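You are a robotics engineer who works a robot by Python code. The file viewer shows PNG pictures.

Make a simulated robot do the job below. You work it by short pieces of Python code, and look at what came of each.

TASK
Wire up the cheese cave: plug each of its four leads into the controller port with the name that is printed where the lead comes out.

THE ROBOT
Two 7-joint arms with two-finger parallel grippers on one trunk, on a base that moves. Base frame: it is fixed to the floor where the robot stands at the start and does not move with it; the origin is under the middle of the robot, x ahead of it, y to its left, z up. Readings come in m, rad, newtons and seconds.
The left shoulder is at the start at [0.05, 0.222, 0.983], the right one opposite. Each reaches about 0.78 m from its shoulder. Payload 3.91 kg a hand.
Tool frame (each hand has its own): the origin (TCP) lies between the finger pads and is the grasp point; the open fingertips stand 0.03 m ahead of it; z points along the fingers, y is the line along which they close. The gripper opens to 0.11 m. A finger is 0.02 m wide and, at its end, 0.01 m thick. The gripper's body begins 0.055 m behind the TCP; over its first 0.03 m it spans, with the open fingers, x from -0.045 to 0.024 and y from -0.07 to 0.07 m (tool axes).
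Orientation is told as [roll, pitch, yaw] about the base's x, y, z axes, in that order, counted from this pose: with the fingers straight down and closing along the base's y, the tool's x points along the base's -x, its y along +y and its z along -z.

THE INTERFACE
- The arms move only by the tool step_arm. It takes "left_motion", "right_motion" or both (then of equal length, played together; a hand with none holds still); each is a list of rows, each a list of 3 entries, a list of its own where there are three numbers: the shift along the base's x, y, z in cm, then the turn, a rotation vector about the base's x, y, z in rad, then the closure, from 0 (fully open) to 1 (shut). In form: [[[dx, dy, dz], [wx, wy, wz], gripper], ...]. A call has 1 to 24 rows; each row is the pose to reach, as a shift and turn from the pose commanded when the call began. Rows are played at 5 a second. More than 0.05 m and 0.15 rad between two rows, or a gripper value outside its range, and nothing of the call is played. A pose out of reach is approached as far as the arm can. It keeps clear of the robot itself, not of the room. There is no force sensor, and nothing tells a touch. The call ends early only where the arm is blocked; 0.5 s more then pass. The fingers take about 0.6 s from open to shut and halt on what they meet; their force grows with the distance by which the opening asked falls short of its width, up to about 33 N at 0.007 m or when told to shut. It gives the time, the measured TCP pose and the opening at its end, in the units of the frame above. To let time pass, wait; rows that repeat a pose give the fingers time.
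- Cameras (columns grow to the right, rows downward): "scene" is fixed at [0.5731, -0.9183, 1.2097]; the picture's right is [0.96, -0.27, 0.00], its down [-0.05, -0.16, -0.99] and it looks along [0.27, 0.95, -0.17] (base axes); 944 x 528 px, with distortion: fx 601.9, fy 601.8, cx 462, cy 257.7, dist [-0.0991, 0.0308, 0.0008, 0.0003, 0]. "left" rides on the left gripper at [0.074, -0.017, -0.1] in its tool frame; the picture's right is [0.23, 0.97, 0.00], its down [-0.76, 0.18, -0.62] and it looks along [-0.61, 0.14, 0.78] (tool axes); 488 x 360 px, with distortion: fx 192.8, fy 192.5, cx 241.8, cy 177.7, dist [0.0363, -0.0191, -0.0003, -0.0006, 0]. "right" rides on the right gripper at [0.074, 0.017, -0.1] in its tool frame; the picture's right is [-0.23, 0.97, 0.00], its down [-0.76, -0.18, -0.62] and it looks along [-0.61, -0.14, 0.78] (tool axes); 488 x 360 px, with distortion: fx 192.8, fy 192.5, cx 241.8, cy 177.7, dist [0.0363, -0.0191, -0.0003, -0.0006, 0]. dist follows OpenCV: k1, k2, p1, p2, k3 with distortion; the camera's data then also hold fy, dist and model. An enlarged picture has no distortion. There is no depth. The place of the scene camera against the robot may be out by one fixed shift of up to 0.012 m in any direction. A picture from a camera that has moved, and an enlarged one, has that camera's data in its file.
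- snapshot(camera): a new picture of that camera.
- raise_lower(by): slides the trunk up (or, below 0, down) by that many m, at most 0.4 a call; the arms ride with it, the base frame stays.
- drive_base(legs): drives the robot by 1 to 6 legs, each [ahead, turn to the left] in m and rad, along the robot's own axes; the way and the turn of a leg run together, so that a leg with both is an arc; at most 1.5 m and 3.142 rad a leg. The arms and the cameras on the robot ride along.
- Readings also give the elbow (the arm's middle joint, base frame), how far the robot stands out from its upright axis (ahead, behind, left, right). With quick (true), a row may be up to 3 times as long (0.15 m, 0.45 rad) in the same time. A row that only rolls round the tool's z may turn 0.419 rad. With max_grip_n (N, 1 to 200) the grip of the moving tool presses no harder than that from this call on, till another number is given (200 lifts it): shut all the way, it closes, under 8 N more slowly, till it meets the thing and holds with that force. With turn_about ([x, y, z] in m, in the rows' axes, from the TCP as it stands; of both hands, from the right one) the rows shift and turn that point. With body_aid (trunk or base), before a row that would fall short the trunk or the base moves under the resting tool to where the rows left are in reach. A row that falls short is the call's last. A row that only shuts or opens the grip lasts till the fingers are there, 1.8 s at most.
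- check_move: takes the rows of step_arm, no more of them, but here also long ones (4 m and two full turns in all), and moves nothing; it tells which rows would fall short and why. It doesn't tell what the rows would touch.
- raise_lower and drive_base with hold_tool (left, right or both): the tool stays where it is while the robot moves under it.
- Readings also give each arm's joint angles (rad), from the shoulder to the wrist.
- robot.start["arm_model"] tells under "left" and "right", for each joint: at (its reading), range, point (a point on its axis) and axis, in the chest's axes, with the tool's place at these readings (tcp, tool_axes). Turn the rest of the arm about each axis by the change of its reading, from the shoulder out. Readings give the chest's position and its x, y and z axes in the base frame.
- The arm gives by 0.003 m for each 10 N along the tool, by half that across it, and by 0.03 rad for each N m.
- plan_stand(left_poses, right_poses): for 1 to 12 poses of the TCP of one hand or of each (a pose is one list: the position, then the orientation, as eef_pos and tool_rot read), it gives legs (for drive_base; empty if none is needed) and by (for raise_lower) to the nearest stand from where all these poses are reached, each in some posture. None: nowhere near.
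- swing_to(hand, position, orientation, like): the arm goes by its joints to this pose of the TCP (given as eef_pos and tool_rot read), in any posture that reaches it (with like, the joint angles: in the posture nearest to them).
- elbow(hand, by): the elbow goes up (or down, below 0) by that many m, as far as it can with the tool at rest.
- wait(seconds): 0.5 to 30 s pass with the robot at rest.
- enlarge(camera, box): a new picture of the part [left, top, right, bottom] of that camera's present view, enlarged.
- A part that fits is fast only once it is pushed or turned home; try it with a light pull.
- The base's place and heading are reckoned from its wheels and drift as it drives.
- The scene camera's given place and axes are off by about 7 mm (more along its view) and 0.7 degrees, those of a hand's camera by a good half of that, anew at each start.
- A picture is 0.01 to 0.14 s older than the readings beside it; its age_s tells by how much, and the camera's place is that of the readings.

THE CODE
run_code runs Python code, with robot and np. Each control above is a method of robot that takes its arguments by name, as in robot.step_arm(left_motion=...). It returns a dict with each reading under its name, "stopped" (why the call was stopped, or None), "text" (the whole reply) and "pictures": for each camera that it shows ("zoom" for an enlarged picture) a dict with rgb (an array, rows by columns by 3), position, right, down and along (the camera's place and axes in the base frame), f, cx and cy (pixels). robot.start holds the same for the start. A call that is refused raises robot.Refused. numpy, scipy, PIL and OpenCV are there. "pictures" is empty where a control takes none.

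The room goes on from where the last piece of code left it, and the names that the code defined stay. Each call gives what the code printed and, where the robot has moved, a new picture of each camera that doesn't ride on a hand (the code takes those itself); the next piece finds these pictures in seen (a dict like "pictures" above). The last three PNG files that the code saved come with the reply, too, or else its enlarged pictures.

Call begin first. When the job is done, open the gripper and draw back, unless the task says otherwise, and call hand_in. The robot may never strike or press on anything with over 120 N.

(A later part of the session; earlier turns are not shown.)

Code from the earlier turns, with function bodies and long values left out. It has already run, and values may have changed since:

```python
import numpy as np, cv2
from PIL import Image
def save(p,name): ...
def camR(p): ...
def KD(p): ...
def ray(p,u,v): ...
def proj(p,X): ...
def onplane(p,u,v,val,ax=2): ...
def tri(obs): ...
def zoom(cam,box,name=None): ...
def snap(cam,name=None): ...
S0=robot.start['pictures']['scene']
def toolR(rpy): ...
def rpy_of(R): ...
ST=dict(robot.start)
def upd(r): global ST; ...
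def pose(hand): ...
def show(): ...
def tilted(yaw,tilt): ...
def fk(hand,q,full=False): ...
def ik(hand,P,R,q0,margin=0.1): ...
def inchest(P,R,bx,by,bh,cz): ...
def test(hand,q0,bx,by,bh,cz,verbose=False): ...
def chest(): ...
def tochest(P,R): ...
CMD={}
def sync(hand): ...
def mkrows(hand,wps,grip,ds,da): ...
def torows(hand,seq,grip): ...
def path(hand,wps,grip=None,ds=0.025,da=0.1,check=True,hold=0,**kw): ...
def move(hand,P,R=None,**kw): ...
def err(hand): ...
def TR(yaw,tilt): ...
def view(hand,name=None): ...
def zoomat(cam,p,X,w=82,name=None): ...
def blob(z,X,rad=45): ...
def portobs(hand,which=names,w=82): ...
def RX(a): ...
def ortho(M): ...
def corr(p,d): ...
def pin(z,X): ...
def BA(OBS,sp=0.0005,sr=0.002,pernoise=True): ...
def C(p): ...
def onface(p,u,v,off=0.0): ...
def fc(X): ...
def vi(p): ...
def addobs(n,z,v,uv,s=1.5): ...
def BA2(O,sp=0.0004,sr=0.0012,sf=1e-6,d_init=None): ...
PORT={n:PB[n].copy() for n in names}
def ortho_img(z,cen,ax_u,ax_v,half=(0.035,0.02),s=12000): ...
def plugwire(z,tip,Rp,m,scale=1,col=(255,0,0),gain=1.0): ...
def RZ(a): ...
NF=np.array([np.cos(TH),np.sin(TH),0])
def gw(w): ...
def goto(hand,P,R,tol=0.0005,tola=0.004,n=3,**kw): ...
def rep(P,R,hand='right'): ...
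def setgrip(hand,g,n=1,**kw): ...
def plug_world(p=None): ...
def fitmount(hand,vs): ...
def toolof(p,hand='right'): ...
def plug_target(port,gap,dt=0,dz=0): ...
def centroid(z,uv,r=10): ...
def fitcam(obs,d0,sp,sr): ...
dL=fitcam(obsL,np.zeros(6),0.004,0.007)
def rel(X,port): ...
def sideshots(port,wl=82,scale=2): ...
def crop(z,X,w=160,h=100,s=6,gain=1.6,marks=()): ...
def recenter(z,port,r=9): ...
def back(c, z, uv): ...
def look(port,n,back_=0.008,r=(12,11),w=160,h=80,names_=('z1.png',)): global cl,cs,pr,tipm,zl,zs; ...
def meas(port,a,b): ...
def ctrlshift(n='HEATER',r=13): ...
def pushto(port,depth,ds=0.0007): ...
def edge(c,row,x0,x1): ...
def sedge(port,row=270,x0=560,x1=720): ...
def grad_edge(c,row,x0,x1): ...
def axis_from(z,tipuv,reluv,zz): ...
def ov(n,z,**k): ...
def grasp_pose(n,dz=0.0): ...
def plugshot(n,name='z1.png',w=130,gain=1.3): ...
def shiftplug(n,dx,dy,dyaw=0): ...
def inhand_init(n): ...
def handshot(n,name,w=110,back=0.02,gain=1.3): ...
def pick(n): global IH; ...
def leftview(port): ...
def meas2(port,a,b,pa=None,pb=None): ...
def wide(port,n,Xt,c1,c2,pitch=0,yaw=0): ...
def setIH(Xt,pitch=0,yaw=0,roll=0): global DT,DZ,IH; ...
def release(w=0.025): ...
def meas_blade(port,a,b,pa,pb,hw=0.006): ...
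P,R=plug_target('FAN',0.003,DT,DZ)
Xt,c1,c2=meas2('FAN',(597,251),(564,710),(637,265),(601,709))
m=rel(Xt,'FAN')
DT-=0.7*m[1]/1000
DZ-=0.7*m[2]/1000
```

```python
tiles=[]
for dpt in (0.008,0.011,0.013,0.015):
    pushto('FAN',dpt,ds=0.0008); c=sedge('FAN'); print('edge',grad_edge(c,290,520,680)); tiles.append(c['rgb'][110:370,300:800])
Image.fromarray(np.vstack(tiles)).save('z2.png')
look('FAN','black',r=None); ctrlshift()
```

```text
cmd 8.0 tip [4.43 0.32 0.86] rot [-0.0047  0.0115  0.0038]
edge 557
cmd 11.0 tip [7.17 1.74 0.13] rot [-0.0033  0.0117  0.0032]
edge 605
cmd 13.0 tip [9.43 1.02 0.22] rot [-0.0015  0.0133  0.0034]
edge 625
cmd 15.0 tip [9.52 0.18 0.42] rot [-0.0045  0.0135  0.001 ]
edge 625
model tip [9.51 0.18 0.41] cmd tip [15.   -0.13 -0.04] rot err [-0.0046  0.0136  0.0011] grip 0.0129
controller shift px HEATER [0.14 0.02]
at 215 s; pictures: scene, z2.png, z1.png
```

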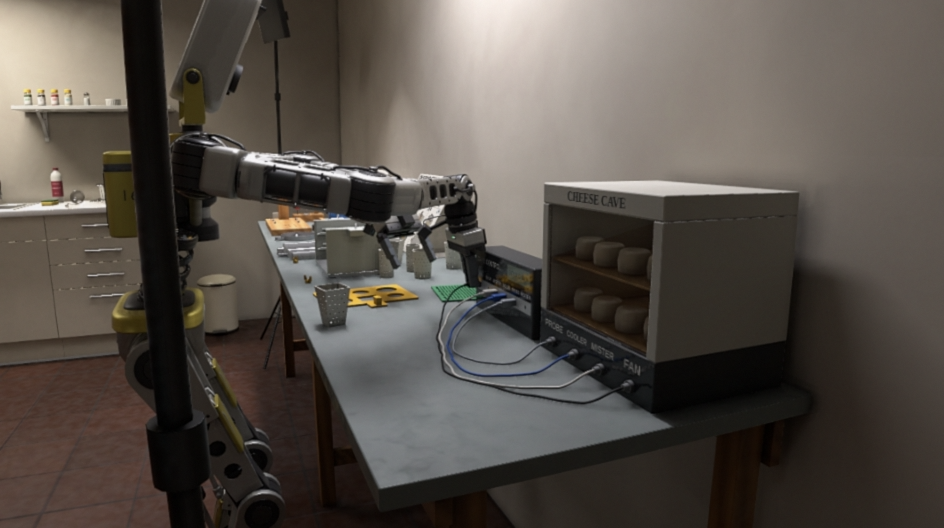

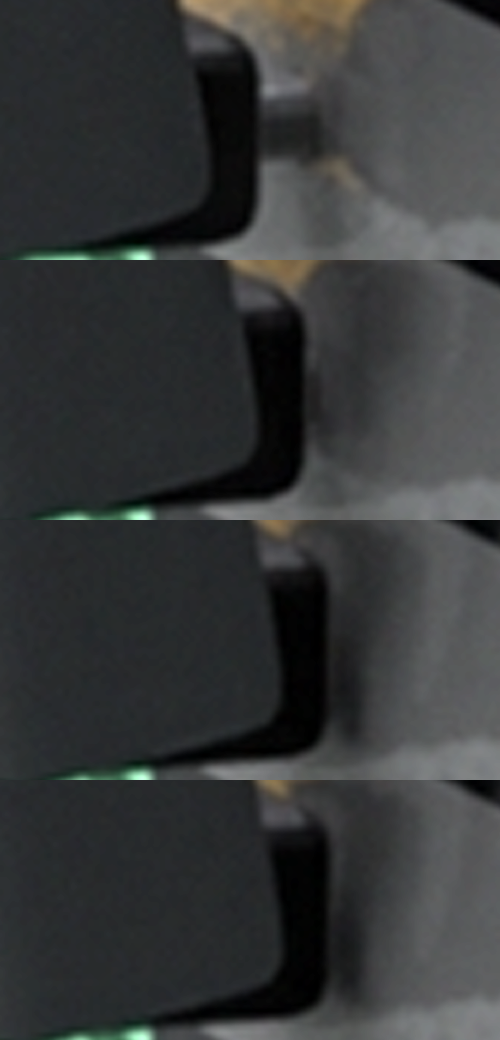

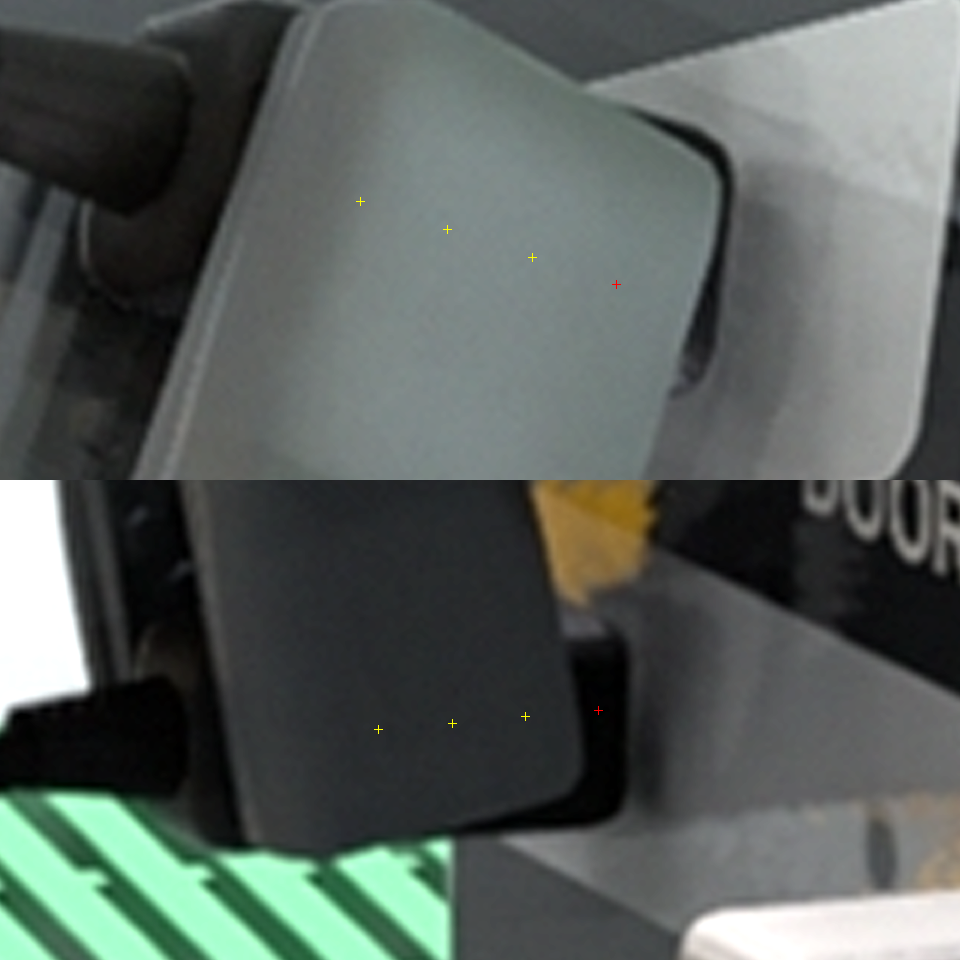

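```python
tiles=[]
for dpt in (0.0175,0.0098,0.0078,0.0096):
    pushto('FAN',dpt,ds=0.001); c=sedge('FAN'); print('edge',grad_edge(c,290,520,680),grad_edge(c,200,520,680)); tiles.append(c['rgb'][110:370,300:800])
Image.fromarray(np.vstack(tiles)).save('z2.png')
```

```text
cmd 17.5 tip [10.19  1.48  0.26] rot [-0.0052  0.0213  0.0022]
edge 626 629
cmd 9.8 tip [9.52 0.37 0.  ] rot [-0.0027  0.0046  0.0017]
edge 626 629
cmd 7.8 tip [9.22 1.68 1.25] rot [ 0.0001 -0.0015  0.0023]
edge 629 629
cmd 9.6 tip [9.18 1.69 1.28] rot [ 0.0004 -0.0002  0.0029]
edge 628 629
at 220 s; pictures: scene, z2.png
```

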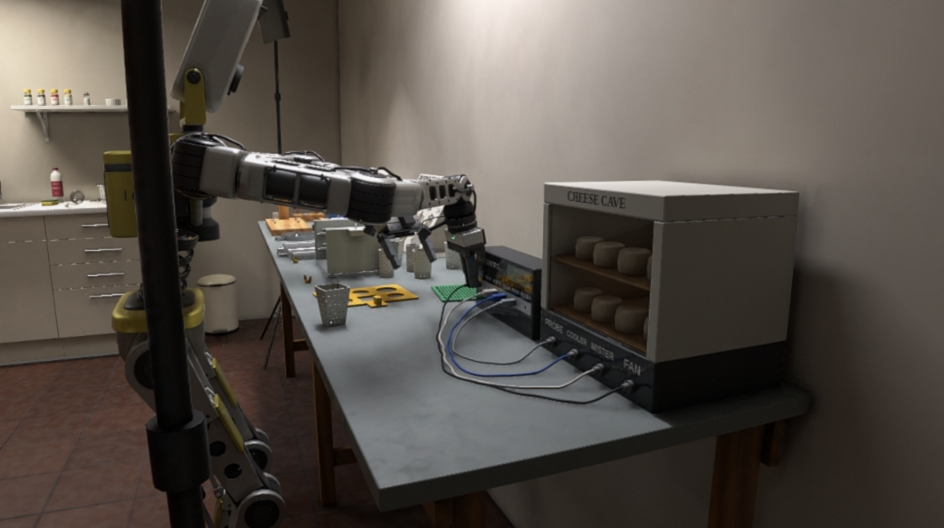

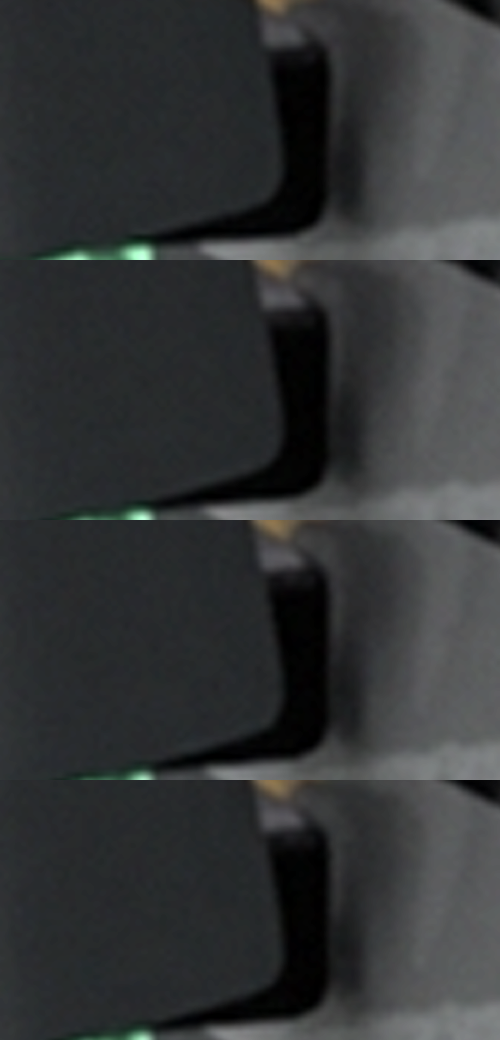

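```python
release(0.028)
P,R=CMD['right']; move('right',P-NF*0.04+[0,0,0.04],hold=1)
pl=view('left'); zl=zoomat('left',corr(pl,dL),PORT['DOOR']-NF*0.02,110,'z2.png')
path('left',[([0.80,0.56,1.05],TR(-1.0,0.6)),([0.74,0.62,1.13],TR(-0.8,0.6))],hold=1)
move('right',[0.89,0.255,1.02],TR(0.1,0.35),grip=0.0,hold=3)
upd(robot.wait(seconds=2))
p=view('right'); z=zoomat('right',C(p),PORT['MISTER']-NF*0.01,170)
Image.fromarray(np.array(z['rgb'])[::-1,::-1]).resize((976,720),Image.LANCZOS).point(lambda v:min(255,int(v*1.5))).save('z1.png')
zoom('scene',[420,240,680,420],'z3.png');
```

```text
0.0279
at 230 s; pictures: scene, z2.png, z1.png, z3.png
```

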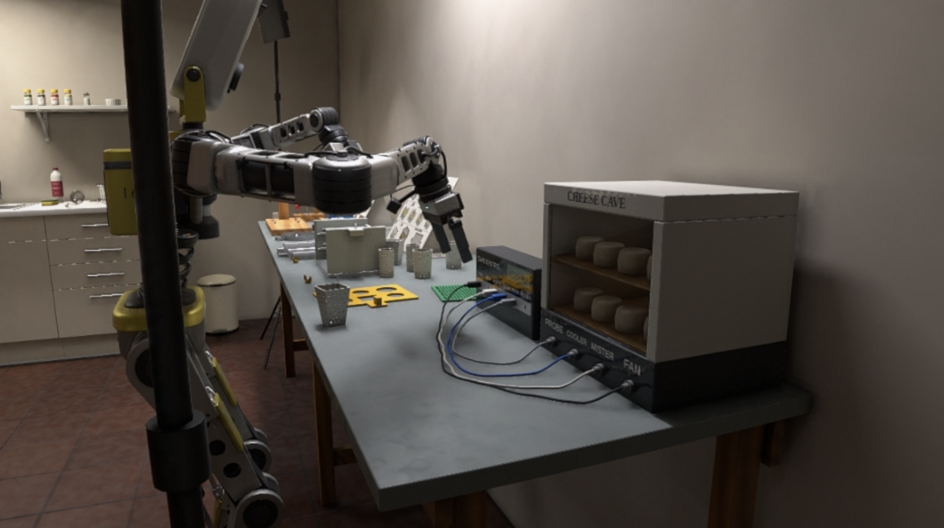

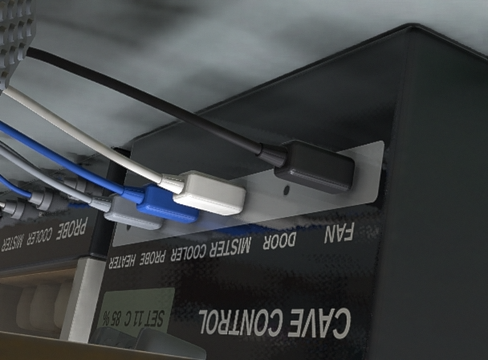

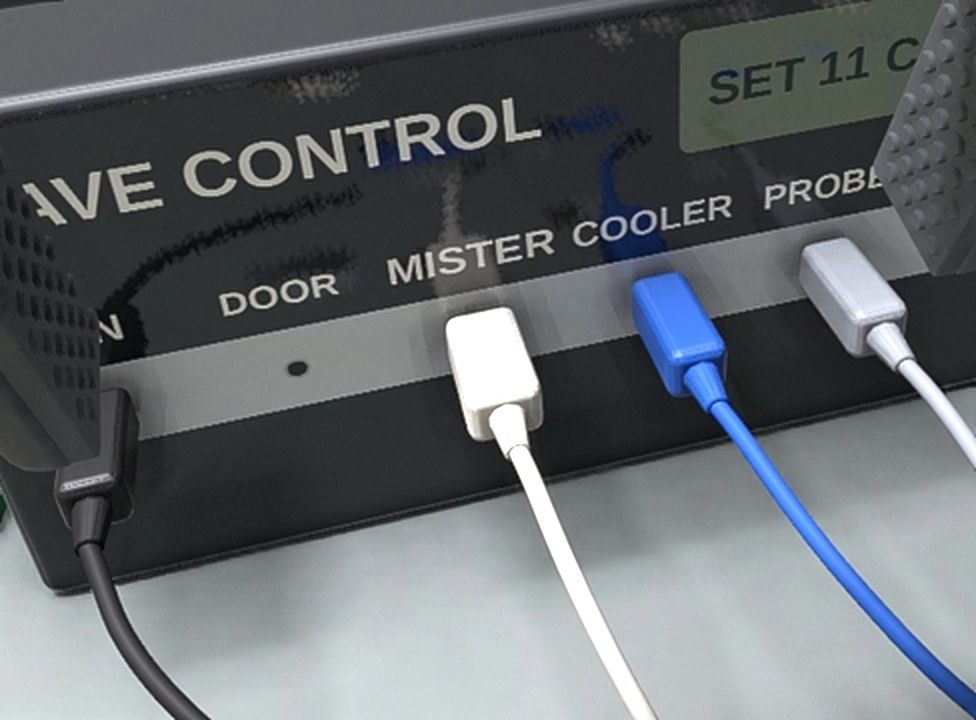

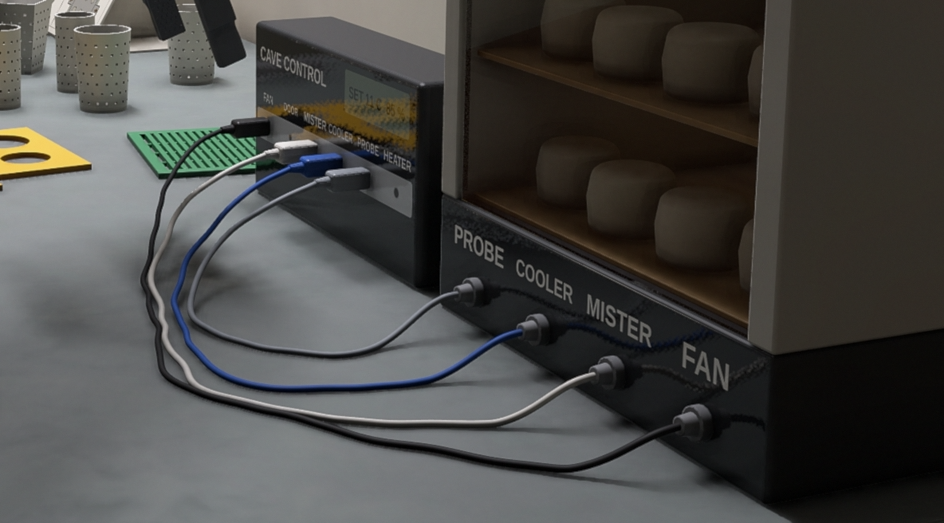

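```python
move('right',[0.77,0.22,1.12],TR(0.3,0.4),hold=1)
upd(robot.wait(seconds=5))
tiles=[]
for n,row in (('PROBE',270),('COOLER',230),('MISTER',240),('FAN',200)):
    c=sedge(n); t=c['rgb'][100:380,100:800].copy(); e={'PROBE':647,'COOLER':643,'MISTER':641,'FAN':629}[n]-100
    cv2.line(t,(e,0),(e,25),(255,0,0),1); cv2.line(t,(e,255),(e,279),(255,0,0),1); tiles.append(t)
Image.fromarray(np.vstack(tiles)).save('z1.png')
s=snap('scene'); a=np.array(S0['rgb']).astype(float).mean(2); b=np.array(s['rgb']).astype(float).mean(2)
Image.fromarray(np.dstack([a,b,b]).astype(np.uint8)[150:520,240:830]).resize((1180,740),Image.LANCZOS).save('z2.png')
print(ST['left_grip_width'],ST['right_grip_width'],ST['left_eef_pos'],ST['right_eef_pos'])
```

```text
0.1098 0.1097 [0.7414, 0.6195, 1.1293] [0.7713, 0.2188, 1.12]
at 236 s; pictures: scene, z1.png, z2.png
```

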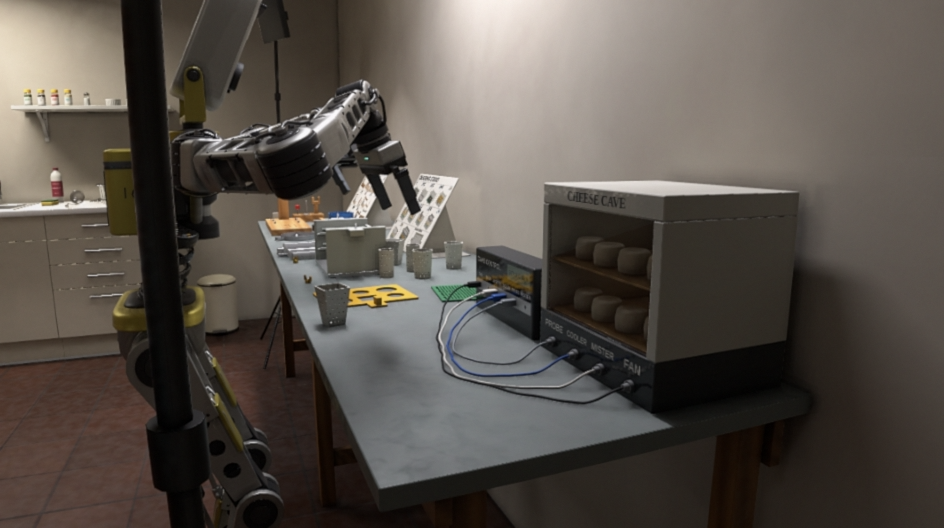

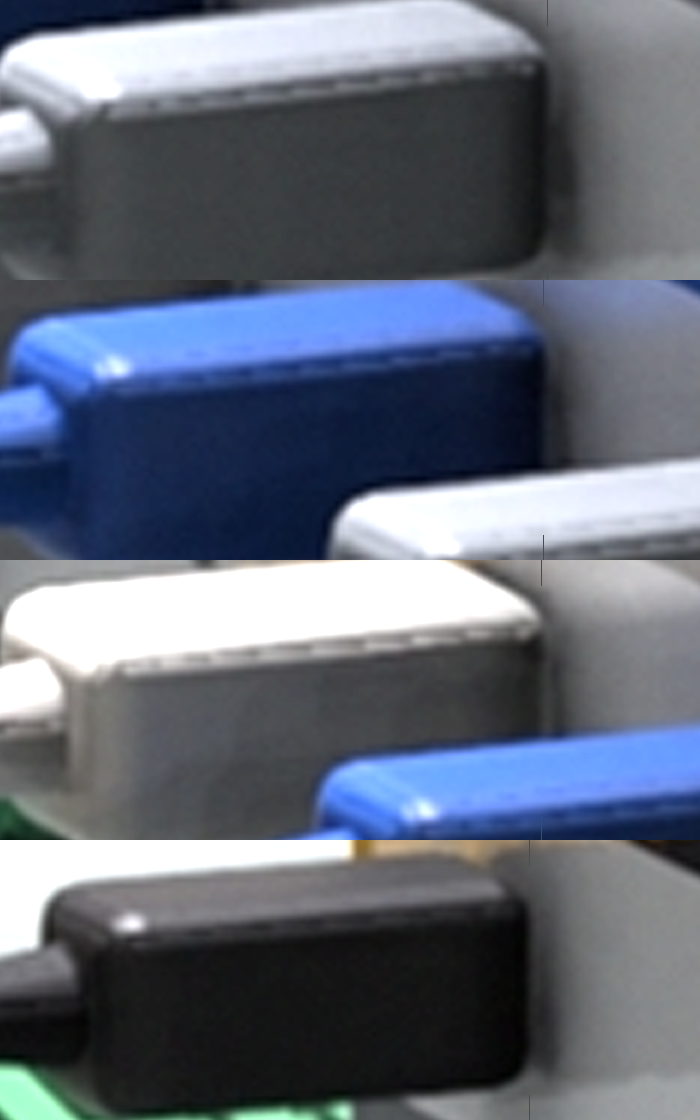

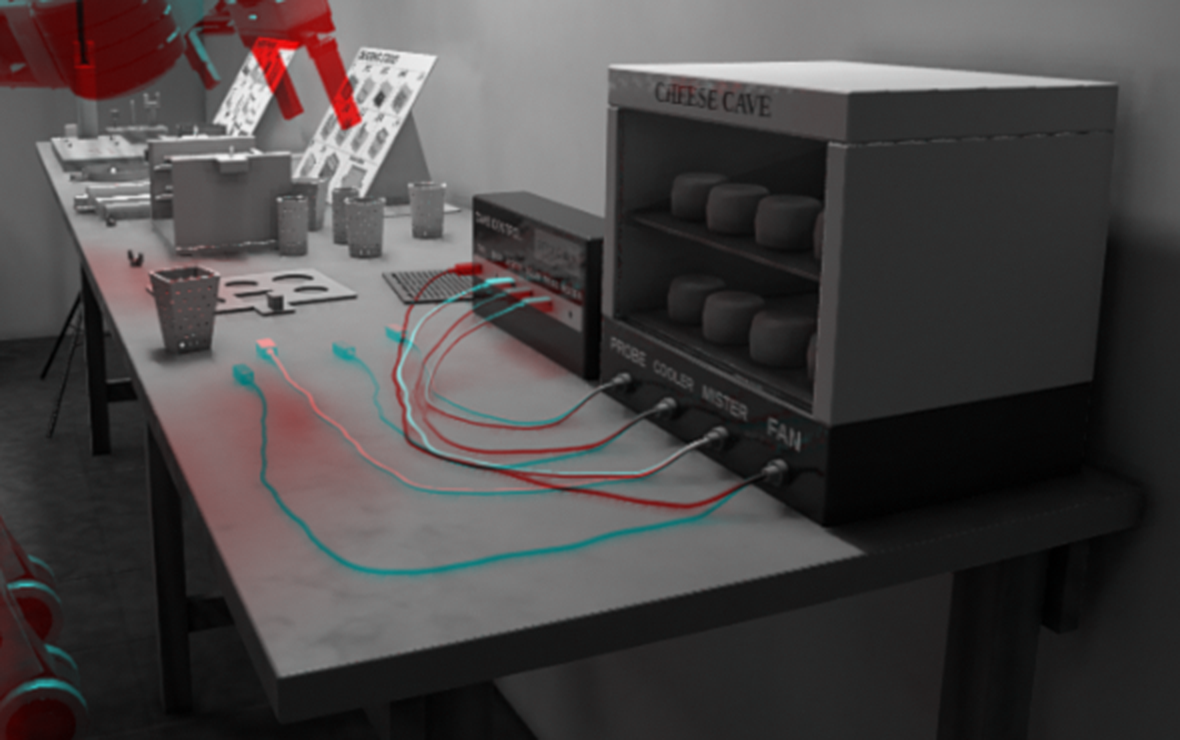

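Request:
hand_in()

```text
Handed in.
```

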